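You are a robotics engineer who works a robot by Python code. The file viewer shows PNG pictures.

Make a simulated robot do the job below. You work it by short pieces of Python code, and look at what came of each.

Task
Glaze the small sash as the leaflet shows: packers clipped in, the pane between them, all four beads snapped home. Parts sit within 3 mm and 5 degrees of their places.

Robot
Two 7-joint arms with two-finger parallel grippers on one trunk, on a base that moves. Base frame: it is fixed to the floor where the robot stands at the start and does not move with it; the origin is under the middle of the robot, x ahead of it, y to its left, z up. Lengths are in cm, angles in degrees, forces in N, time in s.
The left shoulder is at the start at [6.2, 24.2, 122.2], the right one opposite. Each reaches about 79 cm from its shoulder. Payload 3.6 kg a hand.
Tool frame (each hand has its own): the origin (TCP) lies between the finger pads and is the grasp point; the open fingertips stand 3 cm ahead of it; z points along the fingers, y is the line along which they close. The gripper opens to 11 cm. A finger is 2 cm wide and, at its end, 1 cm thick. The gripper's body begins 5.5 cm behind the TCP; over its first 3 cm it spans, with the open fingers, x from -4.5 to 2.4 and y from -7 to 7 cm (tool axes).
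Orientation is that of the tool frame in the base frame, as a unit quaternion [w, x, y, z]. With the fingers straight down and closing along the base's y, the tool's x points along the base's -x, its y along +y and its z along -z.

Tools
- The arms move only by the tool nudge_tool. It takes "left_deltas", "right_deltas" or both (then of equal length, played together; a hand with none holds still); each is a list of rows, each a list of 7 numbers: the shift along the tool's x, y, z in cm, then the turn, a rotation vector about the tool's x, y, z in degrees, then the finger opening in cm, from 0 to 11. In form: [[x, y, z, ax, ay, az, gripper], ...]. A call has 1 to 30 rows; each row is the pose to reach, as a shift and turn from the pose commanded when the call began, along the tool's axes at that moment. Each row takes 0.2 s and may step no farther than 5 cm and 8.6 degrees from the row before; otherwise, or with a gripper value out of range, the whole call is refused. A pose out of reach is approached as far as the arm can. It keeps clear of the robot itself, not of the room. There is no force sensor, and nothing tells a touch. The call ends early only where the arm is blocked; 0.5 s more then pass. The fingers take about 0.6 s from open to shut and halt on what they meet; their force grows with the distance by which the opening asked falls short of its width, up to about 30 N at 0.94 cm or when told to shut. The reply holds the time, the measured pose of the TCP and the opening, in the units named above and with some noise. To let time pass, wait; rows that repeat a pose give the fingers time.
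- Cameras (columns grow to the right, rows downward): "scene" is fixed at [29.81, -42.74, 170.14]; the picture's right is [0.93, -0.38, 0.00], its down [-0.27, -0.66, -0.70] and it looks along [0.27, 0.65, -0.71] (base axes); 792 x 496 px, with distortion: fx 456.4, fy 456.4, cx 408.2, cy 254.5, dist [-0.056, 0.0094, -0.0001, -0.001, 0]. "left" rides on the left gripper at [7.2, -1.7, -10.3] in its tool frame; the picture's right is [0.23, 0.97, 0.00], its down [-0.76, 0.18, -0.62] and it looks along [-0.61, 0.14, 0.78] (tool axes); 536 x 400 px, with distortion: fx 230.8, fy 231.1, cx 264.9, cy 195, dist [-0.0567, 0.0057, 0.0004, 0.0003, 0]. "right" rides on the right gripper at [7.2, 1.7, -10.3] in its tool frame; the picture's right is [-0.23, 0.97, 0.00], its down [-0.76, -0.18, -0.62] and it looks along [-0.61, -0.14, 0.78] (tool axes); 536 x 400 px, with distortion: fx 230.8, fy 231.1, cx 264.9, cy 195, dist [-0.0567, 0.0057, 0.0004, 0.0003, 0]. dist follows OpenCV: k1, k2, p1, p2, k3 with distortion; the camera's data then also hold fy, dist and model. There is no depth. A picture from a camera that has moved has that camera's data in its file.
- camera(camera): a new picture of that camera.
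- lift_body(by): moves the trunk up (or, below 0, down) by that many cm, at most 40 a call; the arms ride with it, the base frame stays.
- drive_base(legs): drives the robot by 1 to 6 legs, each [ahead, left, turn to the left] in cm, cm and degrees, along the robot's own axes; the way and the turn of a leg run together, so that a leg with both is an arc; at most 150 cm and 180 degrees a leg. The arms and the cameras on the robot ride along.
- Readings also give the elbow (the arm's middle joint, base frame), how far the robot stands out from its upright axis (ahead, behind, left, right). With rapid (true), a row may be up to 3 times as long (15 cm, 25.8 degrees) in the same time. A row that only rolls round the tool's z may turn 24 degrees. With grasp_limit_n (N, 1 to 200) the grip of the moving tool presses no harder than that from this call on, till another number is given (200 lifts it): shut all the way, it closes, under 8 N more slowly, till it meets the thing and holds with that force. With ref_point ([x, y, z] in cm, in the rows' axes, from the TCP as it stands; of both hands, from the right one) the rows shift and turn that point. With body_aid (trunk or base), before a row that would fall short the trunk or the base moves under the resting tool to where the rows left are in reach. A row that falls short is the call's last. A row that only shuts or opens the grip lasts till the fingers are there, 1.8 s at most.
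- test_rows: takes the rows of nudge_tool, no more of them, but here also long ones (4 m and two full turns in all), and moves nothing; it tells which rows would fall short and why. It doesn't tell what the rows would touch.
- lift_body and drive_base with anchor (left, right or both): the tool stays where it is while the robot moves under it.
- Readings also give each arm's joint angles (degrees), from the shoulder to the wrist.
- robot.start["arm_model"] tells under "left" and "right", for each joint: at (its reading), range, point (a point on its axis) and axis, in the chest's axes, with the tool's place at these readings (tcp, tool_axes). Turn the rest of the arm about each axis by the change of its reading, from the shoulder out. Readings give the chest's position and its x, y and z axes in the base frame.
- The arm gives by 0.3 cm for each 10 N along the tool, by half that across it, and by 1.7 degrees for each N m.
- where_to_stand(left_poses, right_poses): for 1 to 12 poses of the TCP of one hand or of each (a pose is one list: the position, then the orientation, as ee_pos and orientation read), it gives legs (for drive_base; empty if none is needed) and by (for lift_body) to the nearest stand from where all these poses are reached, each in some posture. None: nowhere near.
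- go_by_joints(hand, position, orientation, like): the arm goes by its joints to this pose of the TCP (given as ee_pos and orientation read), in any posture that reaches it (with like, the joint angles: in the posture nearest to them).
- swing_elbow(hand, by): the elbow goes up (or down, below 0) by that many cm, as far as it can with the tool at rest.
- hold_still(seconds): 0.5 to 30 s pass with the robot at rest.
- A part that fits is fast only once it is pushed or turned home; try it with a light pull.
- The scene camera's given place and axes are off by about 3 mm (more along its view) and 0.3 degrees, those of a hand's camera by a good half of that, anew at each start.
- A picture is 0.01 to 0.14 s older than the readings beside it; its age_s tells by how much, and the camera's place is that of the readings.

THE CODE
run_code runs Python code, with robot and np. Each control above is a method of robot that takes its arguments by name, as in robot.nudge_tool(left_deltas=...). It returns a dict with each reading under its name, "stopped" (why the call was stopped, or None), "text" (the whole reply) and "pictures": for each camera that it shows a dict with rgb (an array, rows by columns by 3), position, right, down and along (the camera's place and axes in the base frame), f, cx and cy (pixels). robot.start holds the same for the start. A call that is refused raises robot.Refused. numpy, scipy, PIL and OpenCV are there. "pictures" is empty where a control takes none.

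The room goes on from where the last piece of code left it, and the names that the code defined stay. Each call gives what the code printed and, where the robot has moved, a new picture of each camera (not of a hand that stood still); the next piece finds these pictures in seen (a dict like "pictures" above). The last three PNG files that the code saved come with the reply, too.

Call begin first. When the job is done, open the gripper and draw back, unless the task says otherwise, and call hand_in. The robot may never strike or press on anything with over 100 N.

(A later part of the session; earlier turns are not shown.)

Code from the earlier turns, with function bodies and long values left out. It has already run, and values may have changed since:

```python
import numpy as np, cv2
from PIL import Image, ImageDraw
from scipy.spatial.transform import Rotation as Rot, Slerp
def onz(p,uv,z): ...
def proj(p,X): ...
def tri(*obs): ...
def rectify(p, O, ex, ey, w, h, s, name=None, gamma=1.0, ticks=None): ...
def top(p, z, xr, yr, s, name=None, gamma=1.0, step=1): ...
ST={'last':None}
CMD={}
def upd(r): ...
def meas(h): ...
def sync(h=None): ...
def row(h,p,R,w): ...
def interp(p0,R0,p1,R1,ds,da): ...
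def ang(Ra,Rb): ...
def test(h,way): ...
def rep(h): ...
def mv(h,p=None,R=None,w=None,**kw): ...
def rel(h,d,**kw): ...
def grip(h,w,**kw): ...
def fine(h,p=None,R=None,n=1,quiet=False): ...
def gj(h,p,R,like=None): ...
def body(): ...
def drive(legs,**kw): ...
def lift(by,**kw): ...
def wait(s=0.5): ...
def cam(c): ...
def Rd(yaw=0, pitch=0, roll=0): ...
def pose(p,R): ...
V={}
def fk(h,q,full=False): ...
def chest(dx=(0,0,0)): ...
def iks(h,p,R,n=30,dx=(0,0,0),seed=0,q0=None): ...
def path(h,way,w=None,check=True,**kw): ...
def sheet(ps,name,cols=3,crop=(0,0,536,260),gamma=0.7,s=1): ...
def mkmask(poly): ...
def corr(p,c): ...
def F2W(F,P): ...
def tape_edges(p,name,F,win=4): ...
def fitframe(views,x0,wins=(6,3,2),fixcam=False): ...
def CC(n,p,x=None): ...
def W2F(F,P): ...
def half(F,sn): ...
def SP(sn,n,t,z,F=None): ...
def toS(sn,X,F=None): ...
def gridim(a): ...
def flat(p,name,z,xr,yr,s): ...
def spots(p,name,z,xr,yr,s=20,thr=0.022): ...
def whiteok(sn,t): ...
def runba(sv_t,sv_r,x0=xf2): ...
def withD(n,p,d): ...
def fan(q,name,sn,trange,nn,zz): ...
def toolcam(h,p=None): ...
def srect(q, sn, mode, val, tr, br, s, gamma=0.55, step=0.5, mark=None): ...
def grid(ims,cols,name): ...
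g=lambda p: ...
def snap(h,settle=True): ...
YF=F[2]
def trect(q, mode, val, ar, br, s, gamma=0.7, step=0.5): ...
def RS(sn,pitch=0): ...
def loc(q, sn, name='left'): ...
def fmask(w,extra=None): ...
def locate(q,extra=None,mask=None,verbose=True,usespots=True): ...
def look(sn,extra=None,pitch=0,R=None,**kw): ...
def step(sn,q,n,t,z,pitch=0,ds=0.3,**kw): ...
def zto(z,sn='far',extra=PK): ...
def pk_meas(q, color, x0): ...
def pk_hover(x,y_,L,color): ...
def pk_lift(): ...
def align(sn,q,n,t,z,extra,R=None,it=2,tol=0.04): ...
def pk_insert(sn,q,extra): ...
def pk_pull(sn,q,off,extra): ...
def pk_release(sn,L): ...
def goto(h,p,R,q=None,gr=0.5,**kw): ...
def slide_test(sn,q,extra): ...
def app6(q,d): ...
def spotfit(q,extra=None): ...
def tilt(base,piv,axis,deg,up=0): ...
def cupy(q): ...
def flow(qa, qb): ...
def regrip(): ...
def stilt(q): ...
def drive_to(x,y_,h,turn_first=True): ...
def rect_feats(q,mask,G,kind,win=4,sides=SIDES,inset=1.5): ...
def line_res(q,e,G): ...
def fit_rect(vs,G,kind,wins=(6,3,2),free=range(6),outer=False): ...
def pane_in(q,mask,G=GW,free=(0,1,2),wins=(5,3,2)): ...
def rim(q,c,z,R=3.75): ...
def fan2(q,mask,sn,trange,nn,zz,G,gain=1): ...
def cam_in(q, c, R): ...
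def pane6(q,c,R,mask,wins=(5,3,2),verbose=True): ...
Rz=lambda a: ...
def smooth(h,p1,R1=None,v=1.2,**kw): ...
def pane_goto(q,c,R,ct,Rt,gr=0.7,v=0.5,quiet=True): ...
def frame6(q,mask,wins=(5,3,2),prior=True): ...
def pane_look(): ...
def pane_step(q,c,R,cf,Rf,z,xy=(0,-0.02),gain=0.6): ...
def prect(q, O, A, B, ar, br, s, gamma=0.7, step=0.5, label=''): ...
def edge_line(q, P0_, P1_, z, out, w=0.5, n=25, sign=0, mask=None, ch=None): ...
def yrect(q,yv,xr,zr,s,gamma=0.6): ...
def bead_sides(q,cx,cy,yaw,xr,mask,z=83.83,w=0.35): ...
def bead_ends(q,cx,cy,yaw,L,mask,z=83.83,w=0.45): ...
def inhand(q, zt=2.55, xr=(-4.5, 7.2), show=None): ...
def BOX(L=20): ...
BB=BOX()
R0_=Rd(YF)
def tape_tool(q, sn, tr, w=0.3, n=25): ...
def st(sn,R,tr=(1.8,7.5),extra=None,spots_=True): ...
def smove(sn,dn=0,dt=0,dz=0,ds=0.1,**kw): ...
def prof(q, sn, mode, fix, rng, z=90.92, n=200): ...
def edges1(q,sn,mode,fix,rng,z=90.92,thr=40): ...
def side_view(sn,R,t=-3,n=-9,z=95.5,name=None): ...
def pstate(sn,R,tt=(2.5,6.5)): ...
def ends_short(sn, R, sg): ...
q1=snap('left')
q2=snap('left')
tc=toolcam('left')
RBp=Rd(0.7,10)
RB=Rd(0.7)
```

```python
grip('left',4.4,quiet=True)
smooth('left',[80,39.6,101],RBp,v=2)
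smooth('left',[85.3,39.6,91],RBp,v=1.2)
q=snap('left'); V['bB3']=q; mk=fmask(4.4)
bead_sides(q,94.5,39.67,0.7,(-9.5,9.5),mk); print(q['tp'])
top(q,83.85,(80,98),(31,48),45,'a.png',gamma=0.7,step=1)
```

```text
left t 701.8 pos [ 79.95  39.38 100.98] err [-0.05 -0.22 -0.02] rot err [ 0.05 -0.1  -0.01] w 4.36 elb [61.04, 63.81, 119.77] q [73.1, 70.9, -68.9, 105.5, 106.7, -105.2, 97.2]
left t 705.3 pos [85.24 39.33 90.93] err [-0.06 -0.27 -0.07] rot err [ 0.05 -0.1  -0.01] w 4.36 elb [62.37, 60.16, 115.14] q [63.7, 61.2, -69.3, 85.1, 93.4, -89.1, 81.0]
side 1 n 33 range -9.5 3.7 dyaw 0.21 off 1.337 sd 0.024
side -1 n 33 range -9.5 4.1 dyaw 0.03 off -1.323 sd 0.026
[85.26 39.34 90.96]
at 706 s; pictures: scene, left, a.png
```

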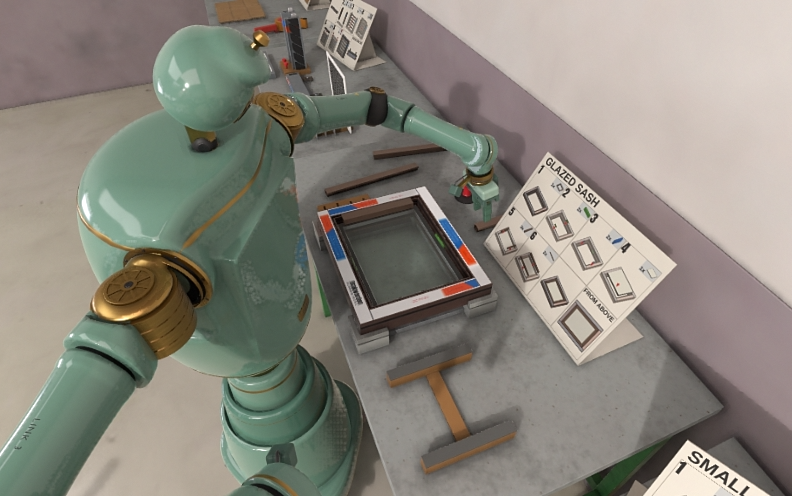

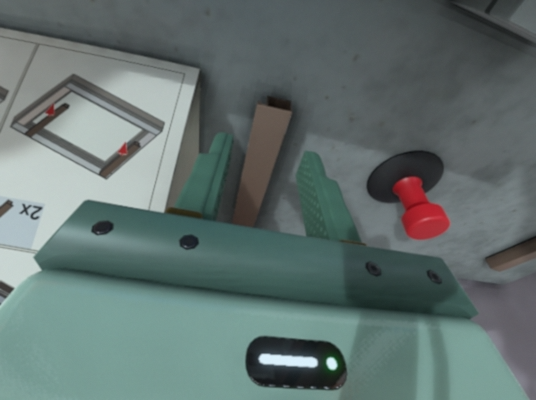

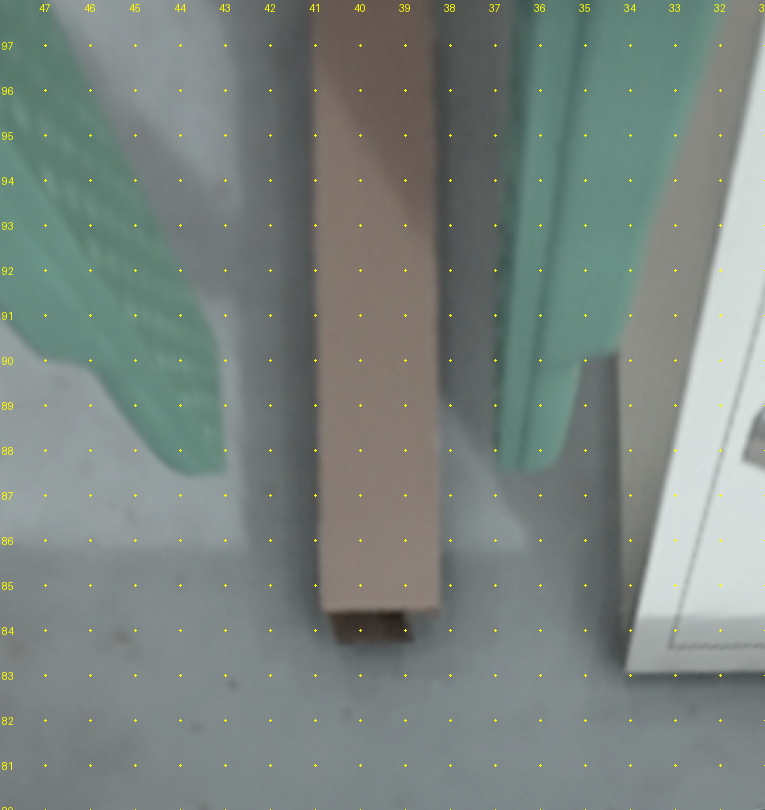

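```python
mv('left',[85.35,39.8,87.8],ds=0.8); q=snap('left'); s_=bead_sides(q,94.5,39.67,0.7,(-9.5,9.5),mk)
assert len(s_)==2 and abs(s_[0][1]-1.32)<0.25
mv('left',[85.35,39.8,86.2],ds=0.4)
grip('left',3.1,quiet=True); grip('left',0,grasp_limit_n=20); wait(0.6)
assert ST['last']['left_width']>2.2
mv('left',[85.35,39.8,86.27],ds=0.4,quiet=True)
smooth('left',[82.0,45.4,86.27],RBp,v=0.7)
mv('left',[82.0,45.4,86.2],ds=0.4,quiet=True)
grip('left',4.4); wait(0.5)
mv('left',[82.0,45.4,90],ds=1)
mv('left',[86.5,45.4,93],Rd(0.7),ds=1,da=3)
q=snap('left'); V['bB4']=q
bead_sides(q,91.1,45.27,0.7,(-9.5,9.5),mk); print(q['tp'],bead_ends(q,91.1,45.27,0.7,19.9,mk))
top(q,83.85,(78,102),(33,56),40,'a.png',gamma=0.7,step=1)
```

```text
left t 707.0 pos [85.53 39.55 87.81] err [ 0.18 -0.25  0.01] rot err [ 0.17 -0.1   0.  ] w 4.36 elb [62.47, 59.34, 113.75] q [60.7, 59.5, -69.5, 81.7, 90.1, -84.4, 78.4]
side 1 n 24 range -9.5 -0.2 dyaw 0.24 off 1.349 sd 0.016
side -1 n 24 range -9.5 -0.2 dyaw -0.31 off -1.328 sd 0.021
left t 708.6 pos [85.37 39.76 86.23] err [ 0.02 -0.04  0.03] rot err [ 0.17 -0.1   0.  ] w 4.36 elb [62.62, 59.12, 113.15] q [59.1, 58.4, -69.7, 79.9, 88.4, -81.8, 77.1]
left t 710.1 pos [85.25 39.5  86.22] err [-0.1  -0.3   0.02] rot err [-0.17 -0.1  -0.02] w 2.58 elb [62.28, 59.24, 113.1] q [59.0, 58.5, -69.6, 80.0, 88.5, -81.6, 76.9]
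left t 714.0 pos [82.04 45.1  86.2 ] err [ 0.04 -0.3  -0.07] rot err [-0.17 -0.1  -0.02] w 2.58 elb [59.55, 64.54, 115.13] q [53.5, 69.6, -69.3, 90.7, 88.0, -76.1, 76.4]
left t 715.2 pos [81.92 45.29 86.27] err [-0.08 -0.11  0.07] rot err [-0.06 -0.1  -0.01] w 4.38 elb [59.18, 64.37, 115.15] q [53.4, 69.6, -69.3, 90.6, 88.0, -76.1, 76.4]
left t 716.9 pos [81.96 45.22 90.06] err [-0.04 -0.18  0.06] rot err [-0.06 -0.1  -0.01] w 4.38 elb [59.22, 65.35, 116.86] q [56.4, 72.4, -67.8, 94.7, 92.1, -81.9, 78.5]
left t 718.5 pos [86.5  45.23 92.94] err [ 0.   -0.17 -0.06] rot err [-0.    0.11 -0.24] w 4.38 elb [62.46, 60.52, 116.23] q [65.7, 62.9, -65.9, 73.1, 109.1, -99.9, 69.5]
side 1 n 41 range -9.5 6.8 dyaw -0.04 off 1.482 sd 0.024
side -1 n 39 range -9.5 6.8 dyaw -0.17 off -1.168 sd 0.021
[86.56 45.31 92.99] [-10.06    nan]
at 719 s; pictures: scene, left, a.png
```

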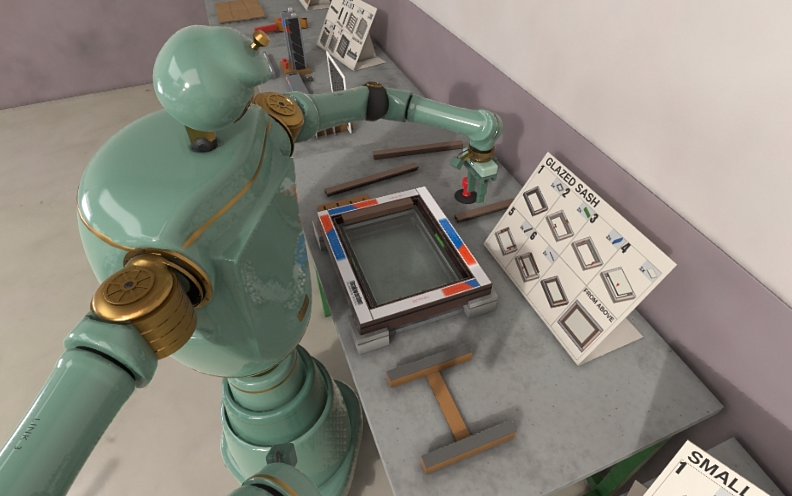

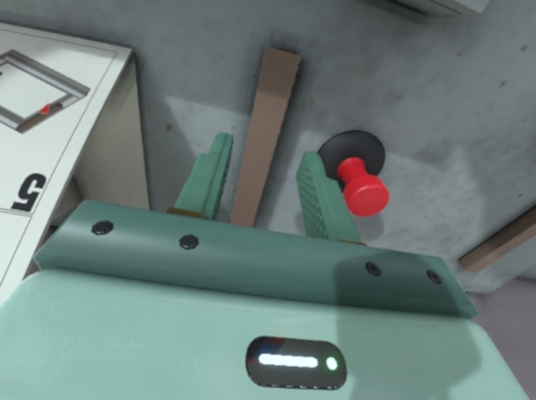

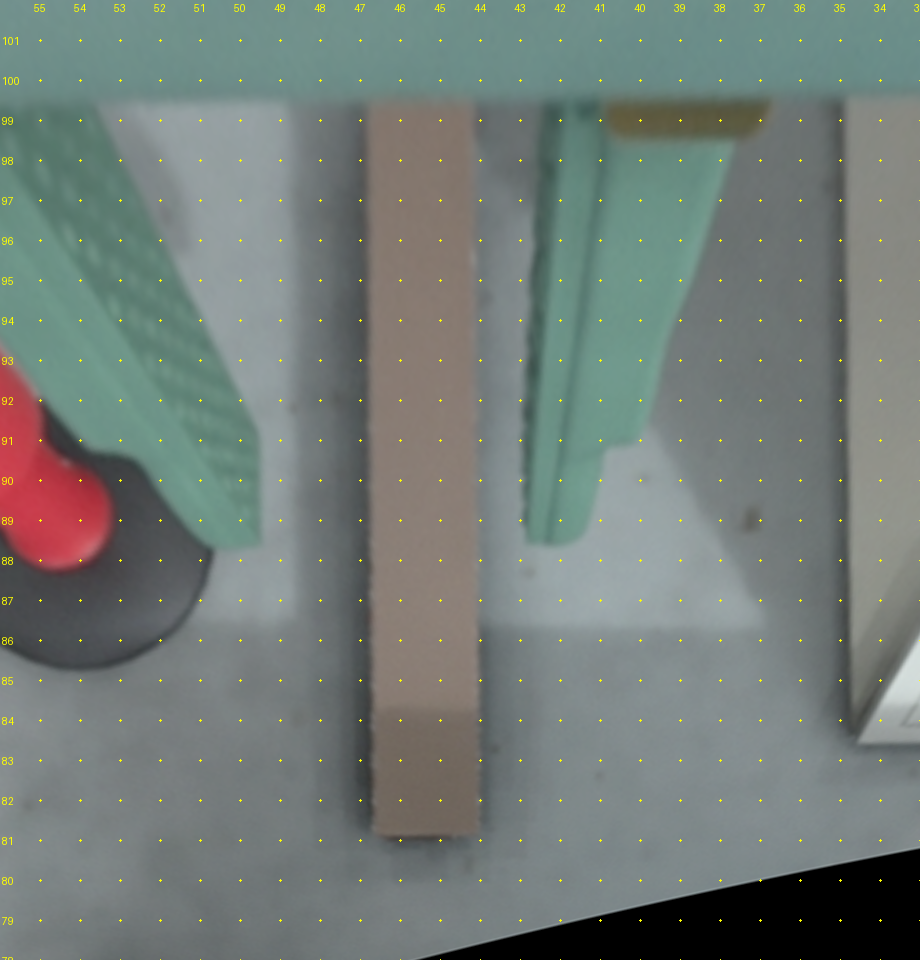

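```python
def avgpose(n=6):
    P=[]
    for i in range(n):
        r=robot.hold_still(seconds=0.5); P.append(r['left_ee_pos'])
    return np.mean(P,0)
RB=Rd(0.75)
mv('left',[87.6,45.56,88.0],RB,ds=1); q=snap('left'); print(q['tp'],bead_ends(q,91.06,45.43,0.6,19.9,mk)); 
mv('left',[91.04,45.56,87.8],RB,ds=1); q=snap('left'); s_=bead_sides(q,91.06,45.43,0.6,(-9.5,9.5),mk)
assert len(s_)==2 and abs(s_[0][1]-1.32)<0.25
mv('left',[91.04,45.56,86.40],RB,ds=0.4); q=snap('left'); print(q['tp'],avgpose(4)); inhand(q)
```

```text
left t 720.5 pos [87.63 45.46 87.92] err [ 0.03 -0.1  -0.08] rot err [ 0.11  0.12 -0.06] w 4.38 elb [62.47, 58.33, 113.58] q [61.8, 57.6, -65.6, 63.6, 104.1, -92.7, 61.9]
[87.59 45.43 87.94] [-10.08    nan]
left t 722.3 pos [90.91 45.44 87.68] err [-0.13 -0.12 -0.12] rot err [ 0.11  0.12 -0.18] w 4.38 elb [64.18, 54.66, 113.29] q [65.6, 49.9, -64.3, 47.1, 102.9, -93.6, 53.1]
side 1 n 37 range -8.3 6.4 dyaw -0.11 off 1.272 sd 0.020
side -1 n 35 range -7.6 6.4 dyaw -0.03 off -1.349 sd 0.011
left t 723.8 pos [90.98 45.45 86.36] err [-0.06 -0.11 -0.04] rot err [ 0.11  0.12 -0.06] w 4.38 elb [64.44, 53.76, 112.85] q [64.8, 48.4, -64.2, 44.4, 101.8, -91.5, 51.0]
[91.05 45.43 86.33] [90.99 45.47 86.39]
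side 1 y at x=0 1.314 at x=7 1.346 slope deg 0.26 sd 0.018
side -1 y at x=0 -1.299 at x=7 -1.297 slope deg 0.01 sd 0.014
at 726 s; pictures: scene, left
```

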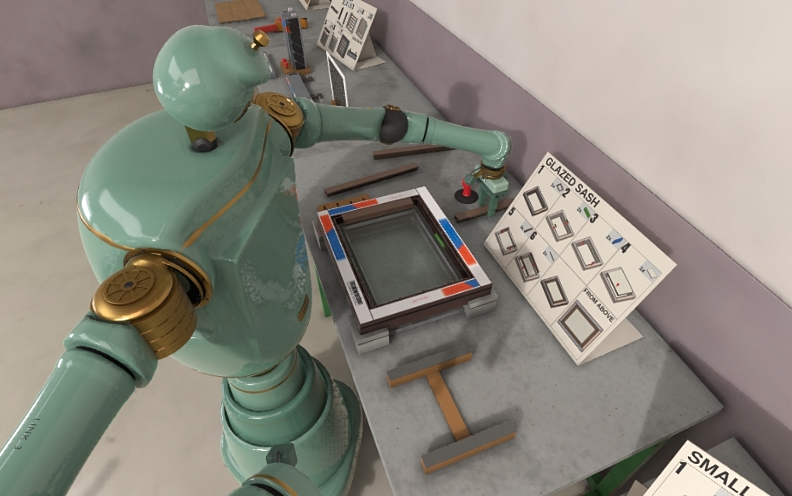

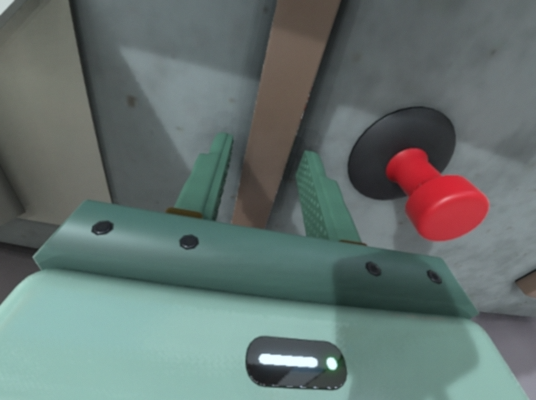

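```python
grip('left',3.1,quiet=True); grip('left',0,grasp_limit_n=20); wait(0.8)
assert ST['last']['left_width']>2.3
mv('left',CMD['left'][0]+[0,0,2],ds=0.5); q=snap('left'); inhand(q)
smooth('left',[89,45.5,100],RB,v=1.8)
smooth('left',[62,44,103],Rd(15),v=2.5)
drive_to(14,18,-8)
print(CMD['left'][0])
print(test('left',[(np.array([52,24,100]),R0_),(np.array([58,19,100]),R0_),(np.array([58,19,93]),R0_),(np.array([74.2,20,95]),R0_),(np.array([52.5,20,95]),R0_)]))
```

```text
left t 727.8 pos [91.02 45.45 86.33] err [-0.02 -0.11 -0.07] rot err [0.11 0.12 0.28] w 2.55 elb [64.2, 53.84, 112.74] q [64.9, 48.1, -64.2, 43.9, 101.8, -91.6, 51.2]
left t 729.9 pos [91.   45.45 88.52] err [-0.04 -0.11  0.12] rot err [0.11 0.12 0.28] w 2.55 elb [64.14, 54.68, 113.56] q [65.9, 50.4, -63.8, 48.0, 103.1, -94.8, 54.3]
side 1 y at x=0 1.385 at x=7 1.421 slope deg 0.30 sd 0.026
side -1 y at x=0 -1.252 at x=7 -1.216 slope deg 0.29 sd 0.014
left t 732.6 pos [ 88.95  45.21 100.06] err [-0.05 -0.29  0.06] rot err [0.11 0.12 0.28] w 2.55 elb [63.84, 59.8, 118.68] q [76.2, 61.4, -66.2, 68.2, 115.9, -112.7, 72.6]
left t 736.3 pos [ 61.86  43.67 103.14] err [-0.14 -0.33  0.14] rot err [ 0.01 -0.11  0.29] w 2.55 elb [53.03, 71.34, 123.92] q [70.3, 92.7, -67.9, 140.7, 120.7, -104.8, 126.7]
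base [13.98, 17.69, -7.9] chest [17.7, 17.16, 123.45] [0.1059, -0.016, 0.9942] out [38.9, 30.1, 62.0, 61.8] travel [-34.9, 41.4]
[ 47.55  49.21 102.96]
every row is in reach
at 739 s; pictures: scene, right, left
```

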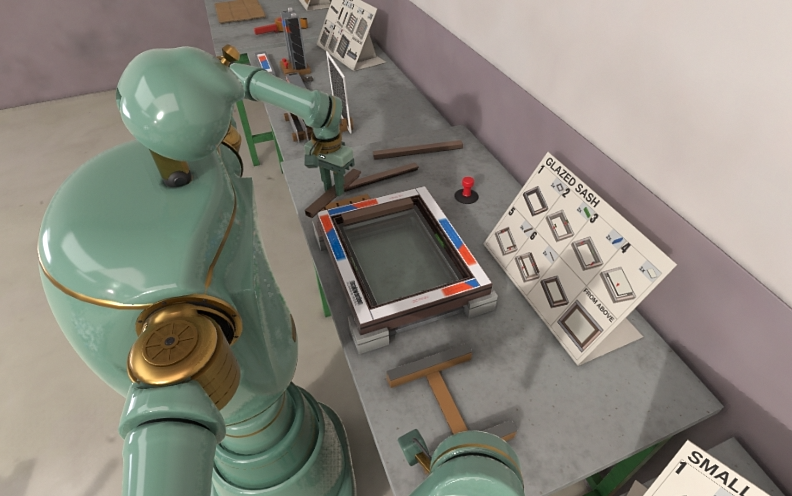

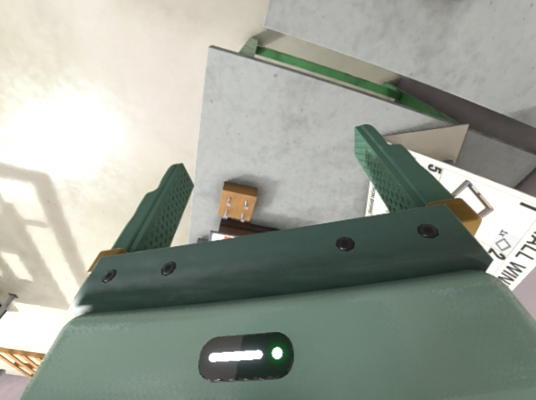

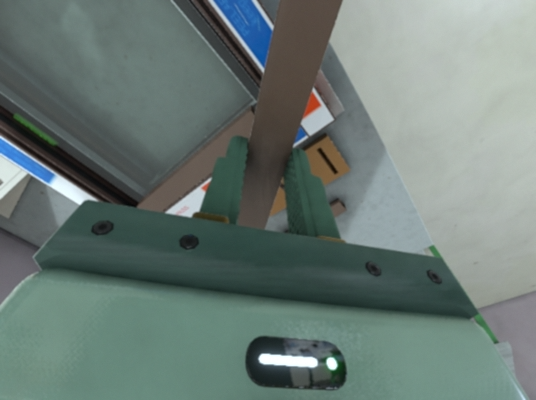

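```python
smooth('left',[52,25,101],R0_,v=2.5)
q=snap('left'); c,R=frame6(q,fmask(q['w'],BB)); print(c,q['tp']-q['cmd'][0]); inhand(q)
smooth('left',[51.3,21.5,97],R0_,v=1.5)
q=snap('left'); V['pB1']=q; c,R=frame6(q,fmask(q['w'],BB)); print(c,q['tp']-q['cmd'][0]); inhand(q)
ql=locate(q,BB); print(ql['tp']-q['cmd'][0],np.degrees(Rot.from_matrix(R0_.T@ql['tR']).as_rotvec()))
ql=locate(q,BB,usespots=False); print(ql['tp']-q['cmd'][0],np.degrees(Rot.from_matrix(R0_.T@ql['tR']).as_rotvec()))
```

```text
left t 742.6 pos [ 51.96  25.14 101.03] err [-0.04  0.14  0.03] rot err [-0.34  0.   -0.06] w 2.55 elb [50.21, 53.49, 115.24] q [77.0, 37.1, -75.9, 124.9, 122.3, -124.6, 135.6]
frame d [-0.07 -0.14  0.01 -0.01 -0.13 -0.  ] {'far': 0, 'near': 59, 'left': 42, 'right': 47} res 0.03
[58.42 34.14 90.93] [0.05 0.15 0.11]
side 1 y at x=0 1.350 at x=7 1.418 slope deg 0.56 sd 0.015
side -1 y at x=0 -1.228 at x=7 -1.211 slope deg 0.13 sd 0.017
left t 744.6 pos [51.26 21.56 97.1 ] err [-0.04  0.06  0.1 ] rot err [-0.23 -0.11 -0.06] w 2.55 elb [50.98, 50.39, 112.02] q [72.0, 30.3, -78.3, 120.9, 114.4, -123.5, 137.1]
frame d [-0.08 -0.18  0.01 -0.01 -0.08 -0.03] {'far': 0, 'near': 45, 'left': 25, 'right': 18} res 0.04
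[58.41 34.1  90.93] [-0.03  0.13  0.12]
side 1 y at x=0 1.354 at x=7 1.414 slope deg 0.49 sd 0.015
side -1 y at x=0 -1.252 at x=7 -1.223 slope deg 0.23 sd 0.015
locate: spots 17 / 33 edges {'far': 0, 'near': 27, 'left': 9, 'right': 18} d [ 0.08  0.18 -0.01 -0.03 -0.03  0.  ] med res 0.1 sd [0.02 0.02 0.04]
[0.05 0.3  0.11] [ 0.26 -0.08  0.03]
locate: spots 0 / 0 edges {'far': 0, 'near': 27, 'left': 9, 'right': 18} d [ 0.08  0.17 -0.02  0.01 -0.01  0.  ] med res 0.05 sd [0.02 0.02 0.06]
[0.05 0.29 0.1 ] [ 0.22 -0.06  0.03]
at 745 s; pictures: scene, left
```

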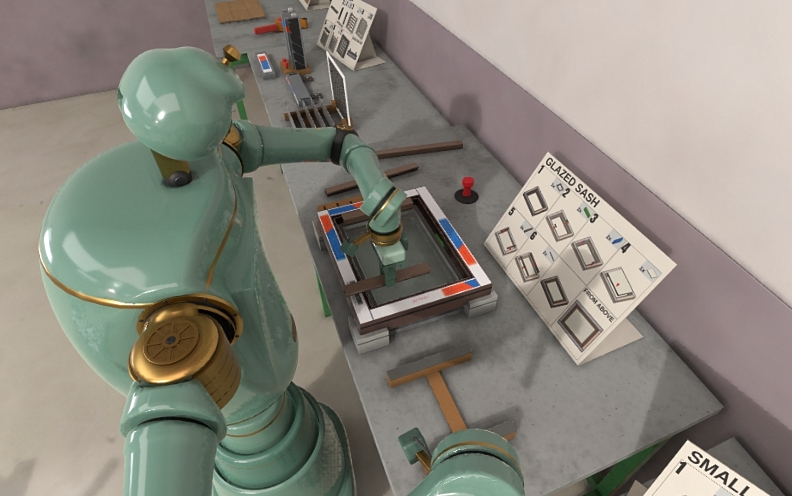

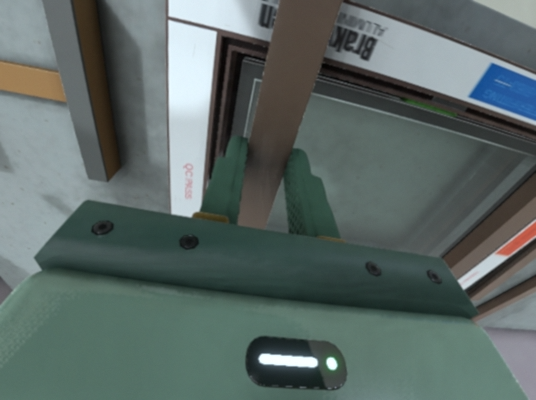

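```python
OFF=np.array([0.05,0.29,0.1]); RR=Rd(YF+0.25)
smooth('left',SP('right',-1.94,0,96.3)-OFF,RR,v=1.0)
q=st('right',R0_,tr=(-7,-1.8))
mv('left',SP('right',-1.94,0,94.7)-OFF,RR,ds=0.3,quiet=True)
q=st('right',R0_,tr=(-7,-1.8))
for tt in ((-7,-6),(-3,-2)): print(edges1(q,'right','n',tt,(-3.6,0.3),z=q['tp'][2]-2.55,thr=80))
grid([srect(q,'right','z',90.92,(-8.5,6),(-5,2),100)],1,'a.png')
```

```text
left t 748.0 pos [57.94 19.11 96.22] err [-0.27  0.09  0.02] rot err [-0.23 -0.11 -0.31] w 2.55 elb [51.62, 47.19, 111.5] q [71.1, 24.1, -74.4, 103.2, 111.5, -123.2, 124.1]
tape n at t=0 -0.008 mean -0.013 slope 0.07 deg sd 0.005
  cmd [-1.65 -0.05 96.2 ] kin [-1.69 -0.22 96.29] vis [-1.9   0.   96.28] [ 0.2  -0.13 -0.02] w 2.55
tape n at t=0 -0.029 mean -0.022 slope -0.09 deg sd 0.005
  cmd [-1.65 -0.05 94.6 ] kin [-1.64 -0.04 94.62] vis [-1.86  0.08 94.65] [ 0.14 -0.03 -0.07] w 2.55
[(-3.231, 89), (-0.601, -666), (-0.33, 321), (-0.039, 844), (0.194, 96)]
[(-3.209, -165), (-0.585, -433), (-0.322, 133), (-0.044, 682)]
at 750 s; pictures: scene, left, a.png
```

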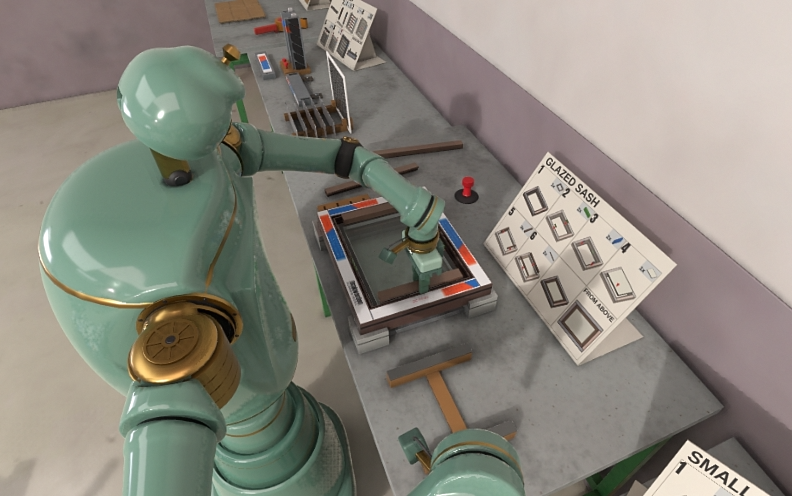

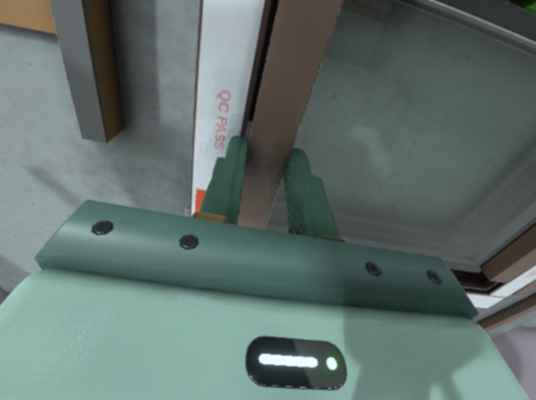

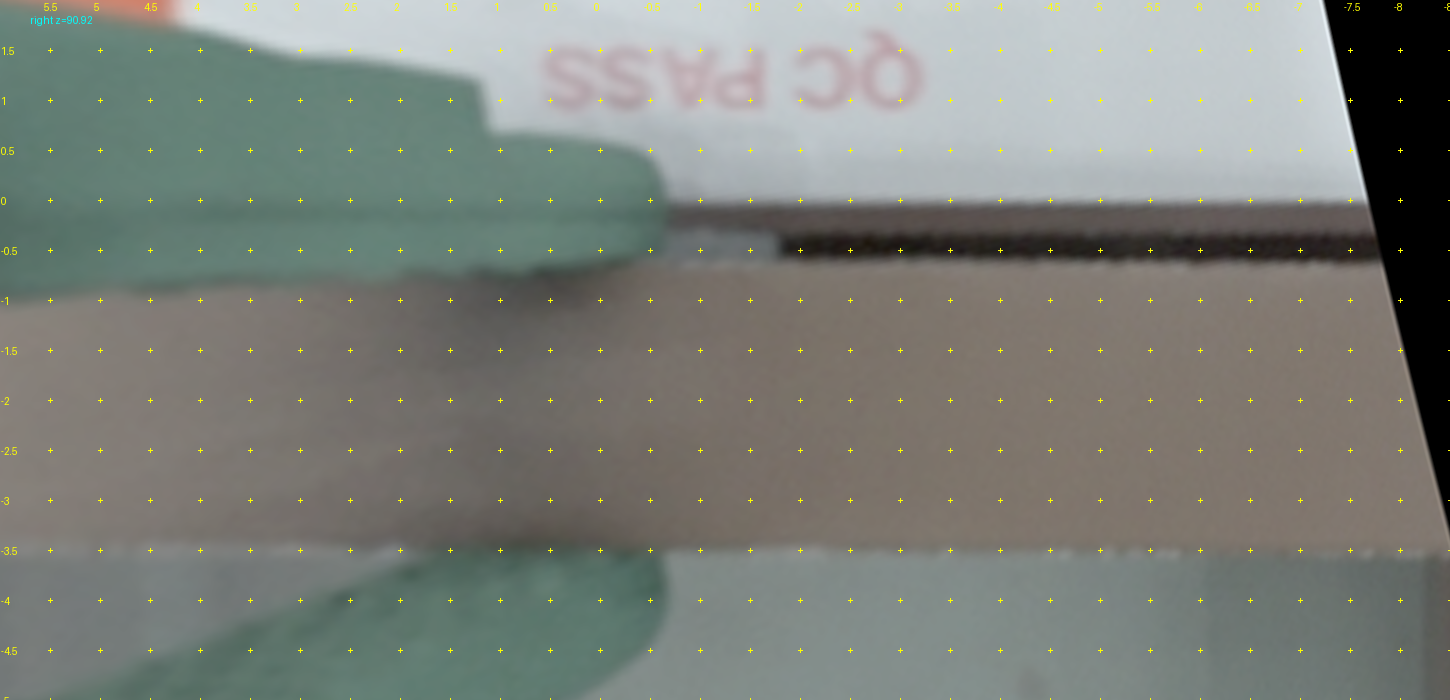

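```python
def gapline(q,sn,tts):
    for tt in tts: print('   ',tt,[e_ for e_ in edges1(q,sn,'n',tt,(-3.6,0.15),z=q['tp'][2]-2.55,thr=100)])
RR=Rd(YF+0.45)
mv('left',CMD['left'][0]+SP('right',0.16,-0.03,-0.15)-SP('right',0,0,0),RR,ds=0.1,quiet=True)
q=st('right',R0_,tr=(-7,-1.8)); gapline(q,'right',((-7,-6),(-3,-2)))
smove('right',0,0,-0.3); q=st('right',R0_,tr=(-7,-1.8)); gapline(q,'right',((-7,-6),(-3,-2)))
grid([srect(q,'right','z',90.92,(-8.5,6),(-5,2),100)],1,'a.png')
```

```text
tape n at t=0 -0.013 mean -0.016 slope 0.03 deg sd 0.005
  cmd [-1.49 -0.08 94.45] kin [-1.51 -0.12 94.46] vis [-1.74  0.08 94.47] [ 0.1   0.02 -0.52] w 2.55
    (-7, -6) [(-3.064, 122), (-0.436, -770), (-0.309, 359), (-0.018, 971)]
    (-3, -2) [(-3.075, -193), (-0.447, -535), (-0.3, 151), (-0.018, 778)]
tape n at t=0 -0.026 mean -0.016 slope -0.13 deg sd 0.004
  cmd [-1.49 -0.08 94.15] kin [-1.58 -0.12 94.29] vis [-1.75  0.05 94.28] [ 0.18  0.01 -0.59] w 2.55
    (-7, -6) [(-0.435, -665), (-0.305, 332), (-0.015, 888)]
    (-3, -2) [(-3.075, -172), (-0.451, -470), (-0.308, 187), (-0.022, 725)]
at 753 s; pictures: scene, left, a.png
```

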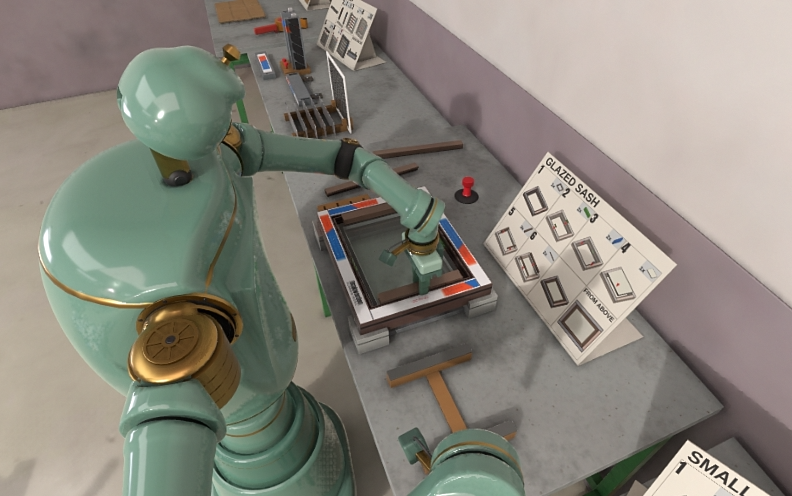

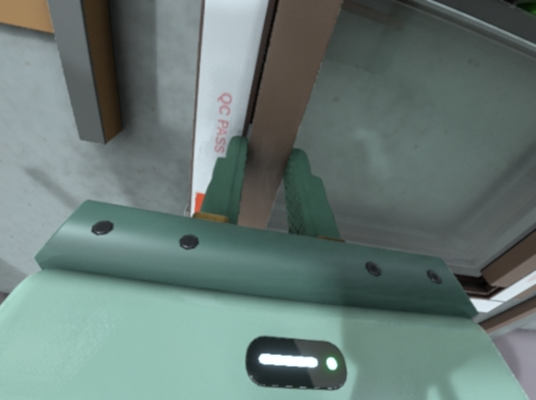

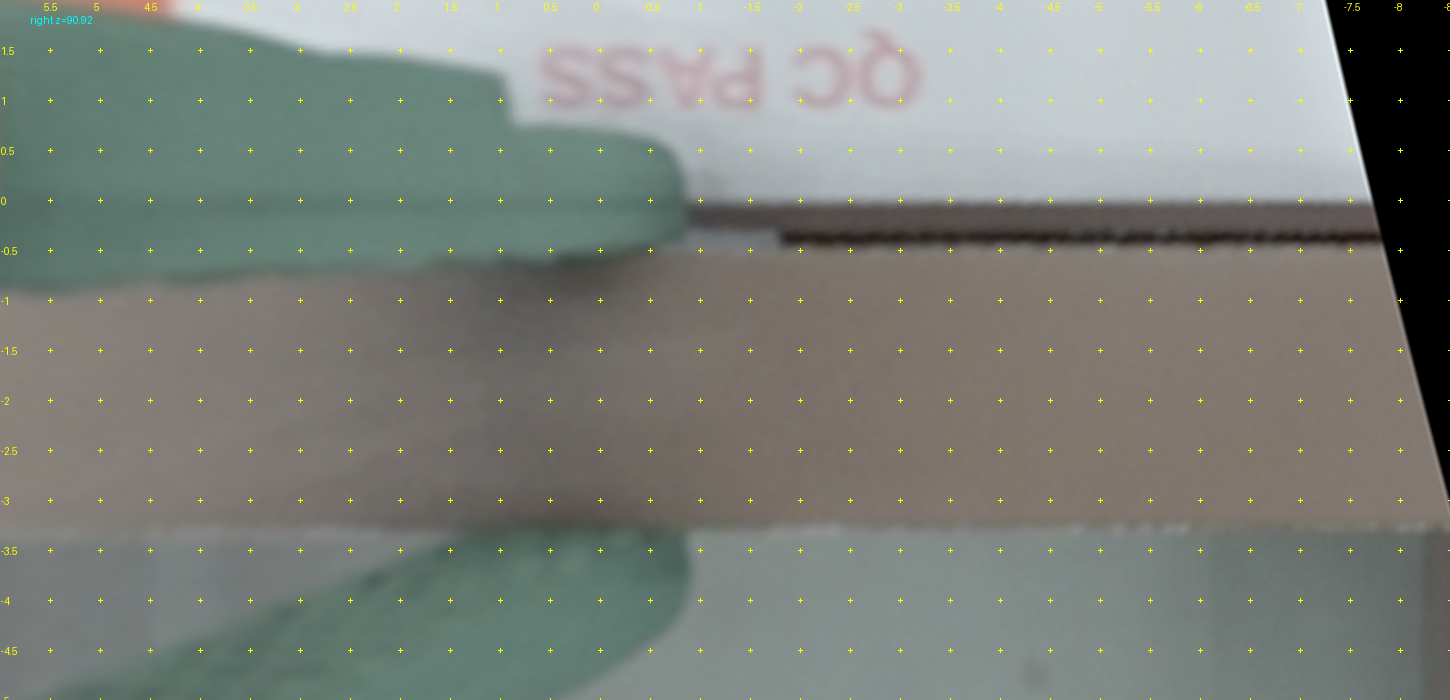

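```python
smove('right',0.08,-0.03,0); q=st('right',R0_,tr=(-7,-1.8)); gapline(q,'right',((-7,-6),(-3,-2)))
smove('right',0,0,-0.2); q=st('right',R0_,tr=(-7,-1.8)); gapline(q,'right',((-7,-6),(-3,-2)))
im1=srect(q,'right','z',90.92,(-8.5,6),(-4,1.5),100)
e_=[x for x,g_ in edges1(q,'right','n',(-5,-2),(-3.4,-2.7),z=q['tp'][2]-2.55,thr=60)]; print(e_)
grid([im1],1,'a.png')
```

```text
tape n at t=0 -0.019 mean -0.020 slope 0.01 deg sd 0.005
  cmd [-1.41 -0.11 94.15] kin [-1.49 -0.21 94.21] vis [-1.65 -0.03 94.24] [ 0.15 -0.01 -0.5 ] w 2.55
    (-7, -6) [(-2.991, 127), (-0.356, -619), (-0.247, 134), (-0.017, 1007)]
    (-3, -2) [(-2.98, -199), (-0.364, -485), (-0.015, 790)]
tape n at t=0 -0.016 mean -0.013 slope -0.04 deg sd 0.005
  cmd [-1.41 -0.11 93.95] kin [-1.45 -0.15 93.99] vis [-1.67 -0.06 94.04] [ 0.17 -0.01 -0.56] w 2.55
    (-7, -6) [(-3.004, 120), (-0.364, -562), (-0.249, 127), (-0.006, 982)]
    (-3, -2) [(-2.988, -193), (-0.377, -455), (-0.255, 117), (-0.01, 790)]
[-3.005]
at 755 s; pictures: scene, a.png
```

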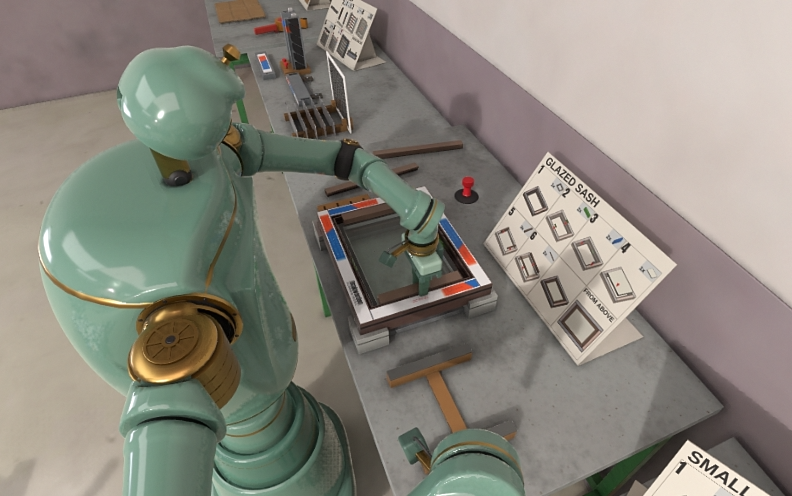

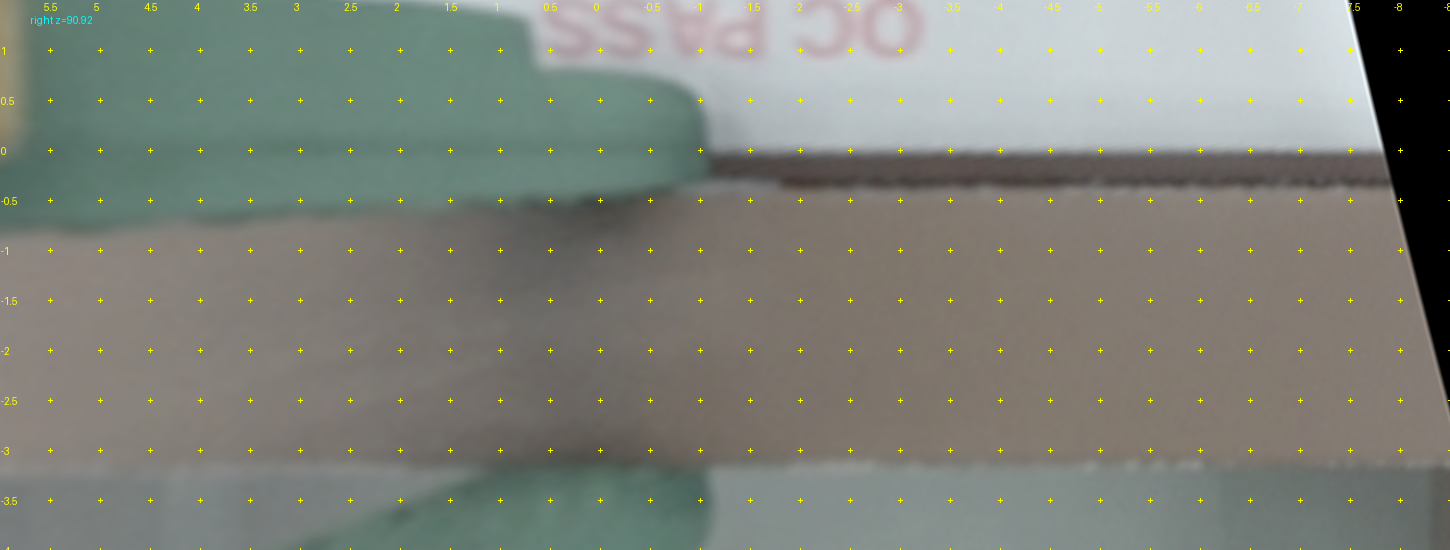

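```python
grip('left',3.3); wait(0.5)
smove('right',0,0,1.5,ds=0.5); grip('left',9,quiet=True)
def ends_short(sn,R):
    ims=[]; sg=1 if sn=='left' else -1
    for t_,rng in ((5.6*sg,(9.3,13.3)),(-15.9*sg,(-13.3,-9.3))):
        n_=-0.4 if sn=='left' else -3.5
        mv('left',SP(sn,n_,t_,95.5)-OFF,R,ds=2.5,quiet=True); q=snap('left'); ql=locate(q,usespots=False,verbose=False)
        rng=tuple(sorted(np.array(rng)*sg))
        print(toS(sn,ql['position']),edges1(ql,sn,'t',(-2.7,-1.9),rng,thr=100))
        tt=(9.0,9.5) if rng[0]>0 else (-9.5,-9.0)
        print('     n:',edges1(ql,sn,'n',tt,(-3.4,0.15),thr=80))
        ims.append(srect(ql,sn,'z',90.92,(rng[0]-1.5,rng[1]+1.5),(-4,1.5),100))
    return ims
grid(ends_short('right',R0_),2,'a.png')
grip('left',0,grasp_limit_n=200,quiet=True)
ql,cp=side_view('right',R0_,t=3,n=-12); V['pB5']=ql; print(cp)
for tt in ((-3.5,-1.5),(-1,1),(4,6)): print(tt,edges1(ql,'right','n',tt,(-4.2,0.2),thr=60))
```

```text
left t 756.7 pos [58.11 18.73 93.94] err [-0.04 -0.05 -0.01] rot err [-0.11  0.    0.06] w 3.49 elb [51.06, 46.79, 110.06] q [68.4, 23.3, -74.7, 101.5, 107.3, -121.1, 122.2]
[ -1.89 -12.69 105.51] [(-12.93, -1313), (-12.825, 123), (-12.622, -593), (-12.227, 506), (-11.96, -611), (-11.593, 612), (-11.507, -105), (-11.45, 177), (-11.365, -359), (-10.581, 159), (-10.291, -106), (-10.037, 689), (-9.885, -116)]
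     n: [(-2.894, 152), (-0.379, -342), (-0.266, 187), (-0.16, -86), (-0.017, 1086)]
[ -1.9    8.82 105.46] [(9.802, -411), (11.087, -455), (11.213, 238), (11.814, 284), (12.132, -496), (12.382, 212), (12.599, 406), (12.768, -106), (12.928, 1073)]
     n: [(-2.949, 438), (-0.371, -439), (-0.265, 265), (-0.131, -141), (-0.011, 1319)]
[-10.28  -4.17 105.47]
(-3.5, -1.5) [(-3.896, -202), (-2.997, 289), (-0.422, -337), (-0.306, 314), (-0.148, -70), (-0.008, 569)]
(-1, 1) [(-3.889, -169), (-3.0, 327), (-0.416, -397), (-0.296, 357), (-0.153, -63), (-0.008, 803)]
(4, 6) [(-3.878, -176), (-3.002, 289), (-0.398, -273), (-0.267, 168), (-0.002, 735)]
at 767 s; pictures: scene, left, a.png
```

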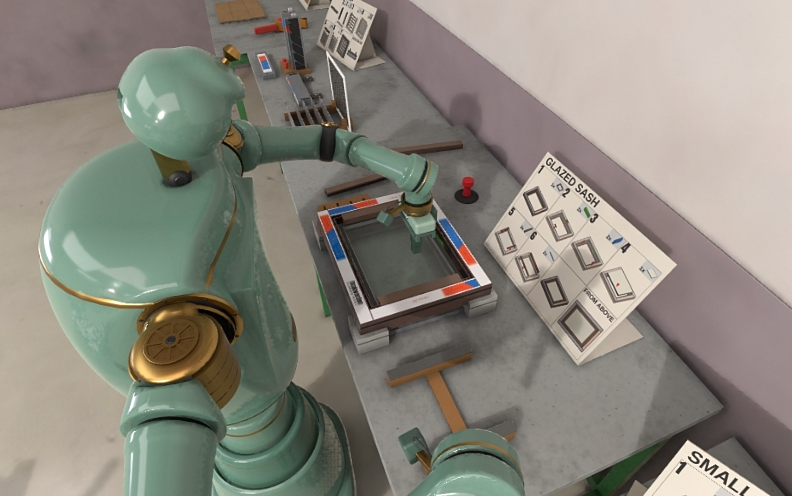

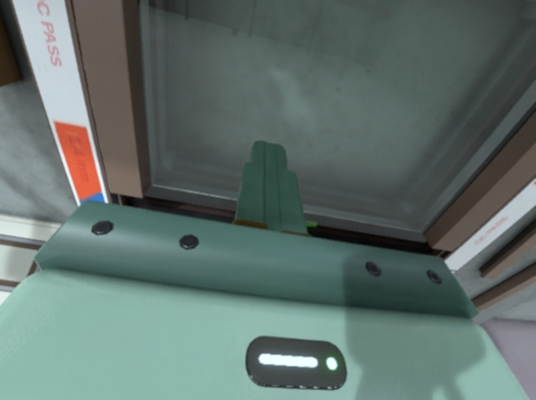

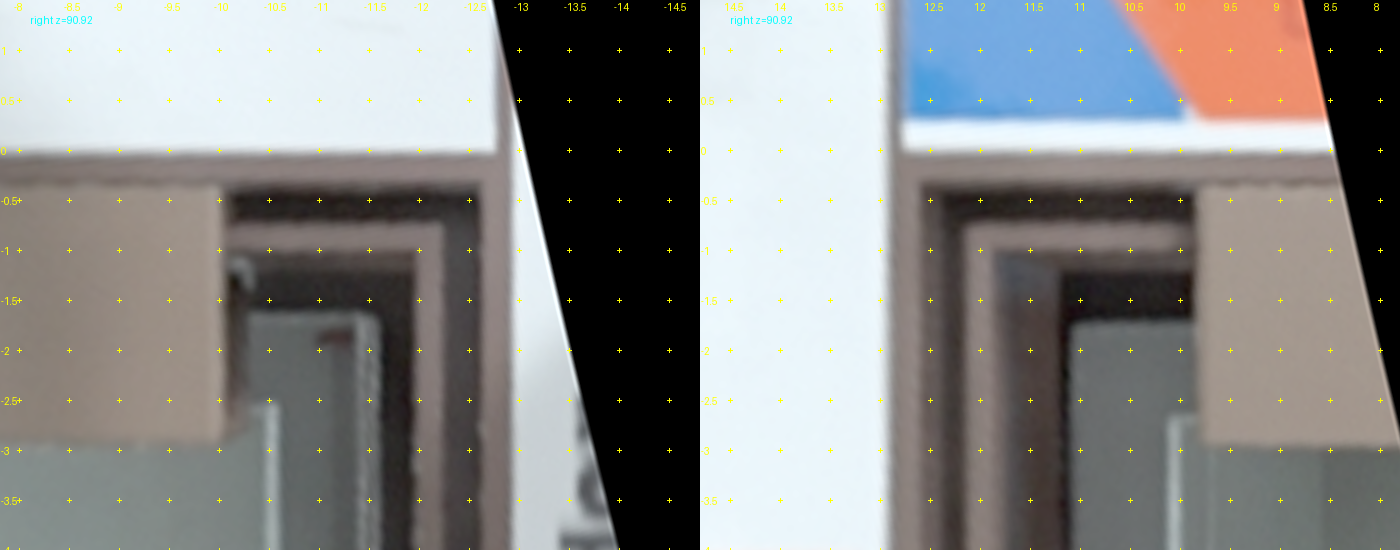

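```python
mv('left',SP('right',-1.6,0,95)-OFF,R0_,ds=1.5,quiet=True)
for z_ in (94.2,93.85,93.6,93.35,93.1):
    mv('left',np.r_[CMD['left'][0][:2],z_],ds=0.2,quiet=True); q=pstate('right',R0_,tt=(-6.5,-2.5))
mv('left',np.r_[CMD['left'][0][:2],94.2],ds=0.3,quiet=True)
mv('left',np.r_[CMD['left'][0][:2],95.5],ds=0.6,quiet=True)
ql,cp=side_view('right',R0_,t=3,n=-12); V['pB6']=ql; print(cp)
for tt in ((-3.5,-1.5),(-1,1),(4,6)): print(tt,edges1(ql,'right','n',tt,(-4.2,0.2),thr=60))
grip('left',9,quiet=True)
grid(ends_short('right',R0_),2,'a.png')
```

```text
cmd z 94.20 kin [-1.28  0.06 94.24] vis [-1.3   0.04 94.27] [-0.05  0.23 -0.06] [(-0.145, -222), (-0.03, 101)]
cmd z 93.85 kin [-1.39 -0.03 93.96] vis [-1.54 -0.   93.97] [ 0.01  0.19 -0.05] [(-0.366, -223), (-0.138, -87), (-0.012, 1044)]
cmd z 93.60 kin [-1.42 -0.02 94.01] vis [-1.57  0.02 94.  ] [ 0.   -0.05 -0.07] [(-0.376, -308), (-0.265, 147), (-0.012, 995)]
cmd z 93.35 kin [-1.42 -0.02 94.01] vis [-1.57  0.02 94.02] [ 0.07 -0.07 -0.07] [(-0.38, -319), (-0.268, 165), (-0.142, -84), (-0.012, 1042)]
cmd z 93.10 kin [-1.42 -0.02 94.  ] vis [-1.57  0.02 94.01] [ 0.08 -0.14 -0.07] [(-3.029, 114), (-2.93, -92), (-0.378, -305), (-0.268, 145), (-0.012, 980)]
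[-10.31  -4.17 105.5 ]
(-3.5, -1.5) [(-3.902, -197), (-2.977, 294), (-0.414, -330), (-0.307, 288), (-0.148, -69), (-0.012, 602)]
(-1, 1) [(-3.909, -163), (-2.977, 325), (-0.409, -374), (-0.295, 323), (-0.156, -62), (-0.009, 815)]
(4, 6) [(-3.89, -170), (-2.98, 291), (-0.394, -247), (-0.262, 151), (0.0, 737)]
[ -1.89 -12.64 105.52] [(-12.931, -1296), (-12.829, 122), (-12.623, -581), (-12.224, 496), (-11.958, -634), (-11.582, 572), (-11.444, 191), (-11.36, -357), (-10.574, 177), (-10.463, -118), (-9.934, 653), (-9.79, -100)]
     n: [(-2.916, 146), (-0.376, -344), (-0.259, 173), (-0.157, -90), (-0.017, 1096)]
[ -1.79   8.77 105.38] [(9.902, -442), (11.089, -407), (11.213, 215), (11.83, 282), (12.135, -452), (12.379, 184), (12.603, 387), (12.769, -113), (12.924, 1045)]
     n: [(-2.949, 429), (-0.378, -455), (-0.276, 280), (-0.141, -127), (-0.014, 1173)]
at 785 s; pictures: scene, left, a.png
```

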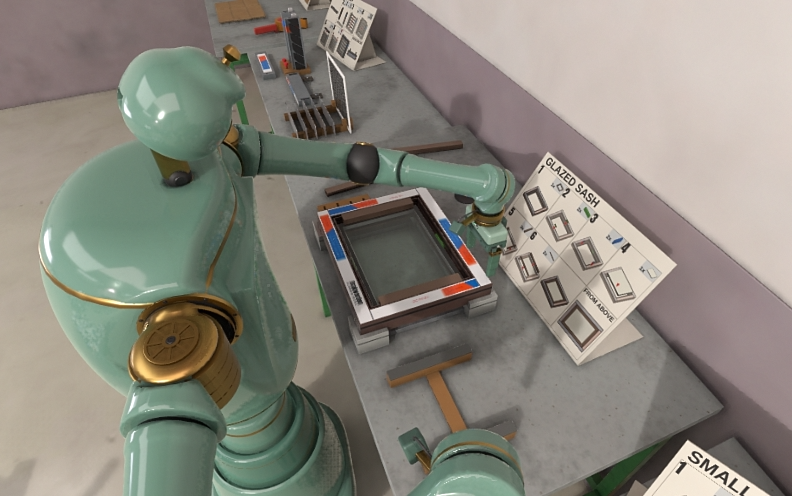

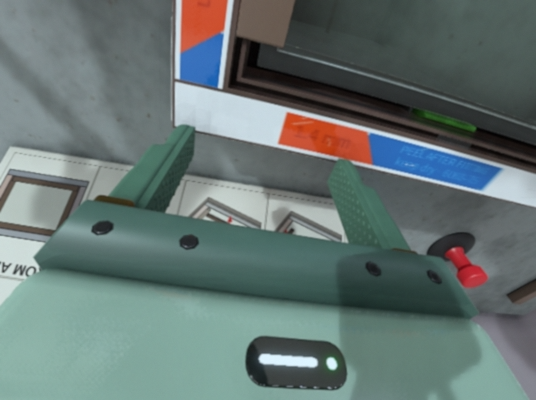

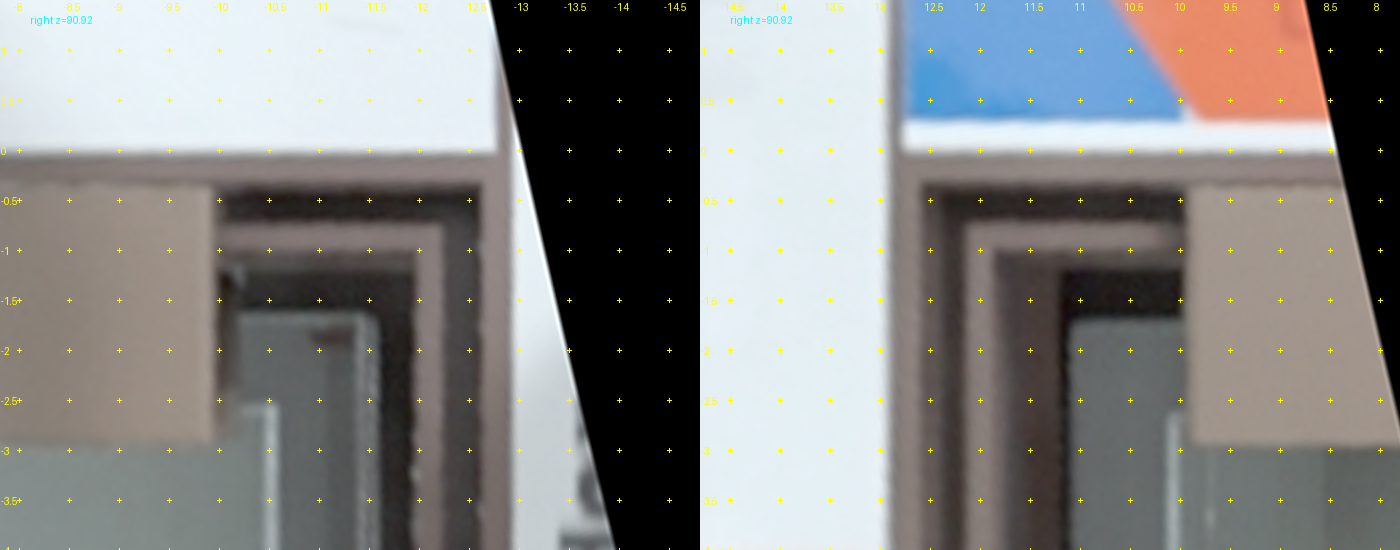

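```python
mv('left',CMD['left'][0]+[0,0,6],ds=2,quiet=True); grip('left',11,quiet=True)
smooth('left',[55.5,74.3,102],Rd(3),v=3)
q=snap('left'); V['bC1']=q
top(q,83.85,(46,86),(66,92),30,'a.png',gamma=0.7,step=2)
```

```text
left t 792.7 pos [ 55.48  74.46 101.93] err [-0.02  0.16 -0.07] rot err [ 0.01 -0.23 -0.02] w 10.96 elb [27.32, 71.72, 126.8] q [44.9, 99.4, -51.5, 90.0, 125.2, -92.8, 31.2]
at 793 s; pictures: scene, left, a.png
```

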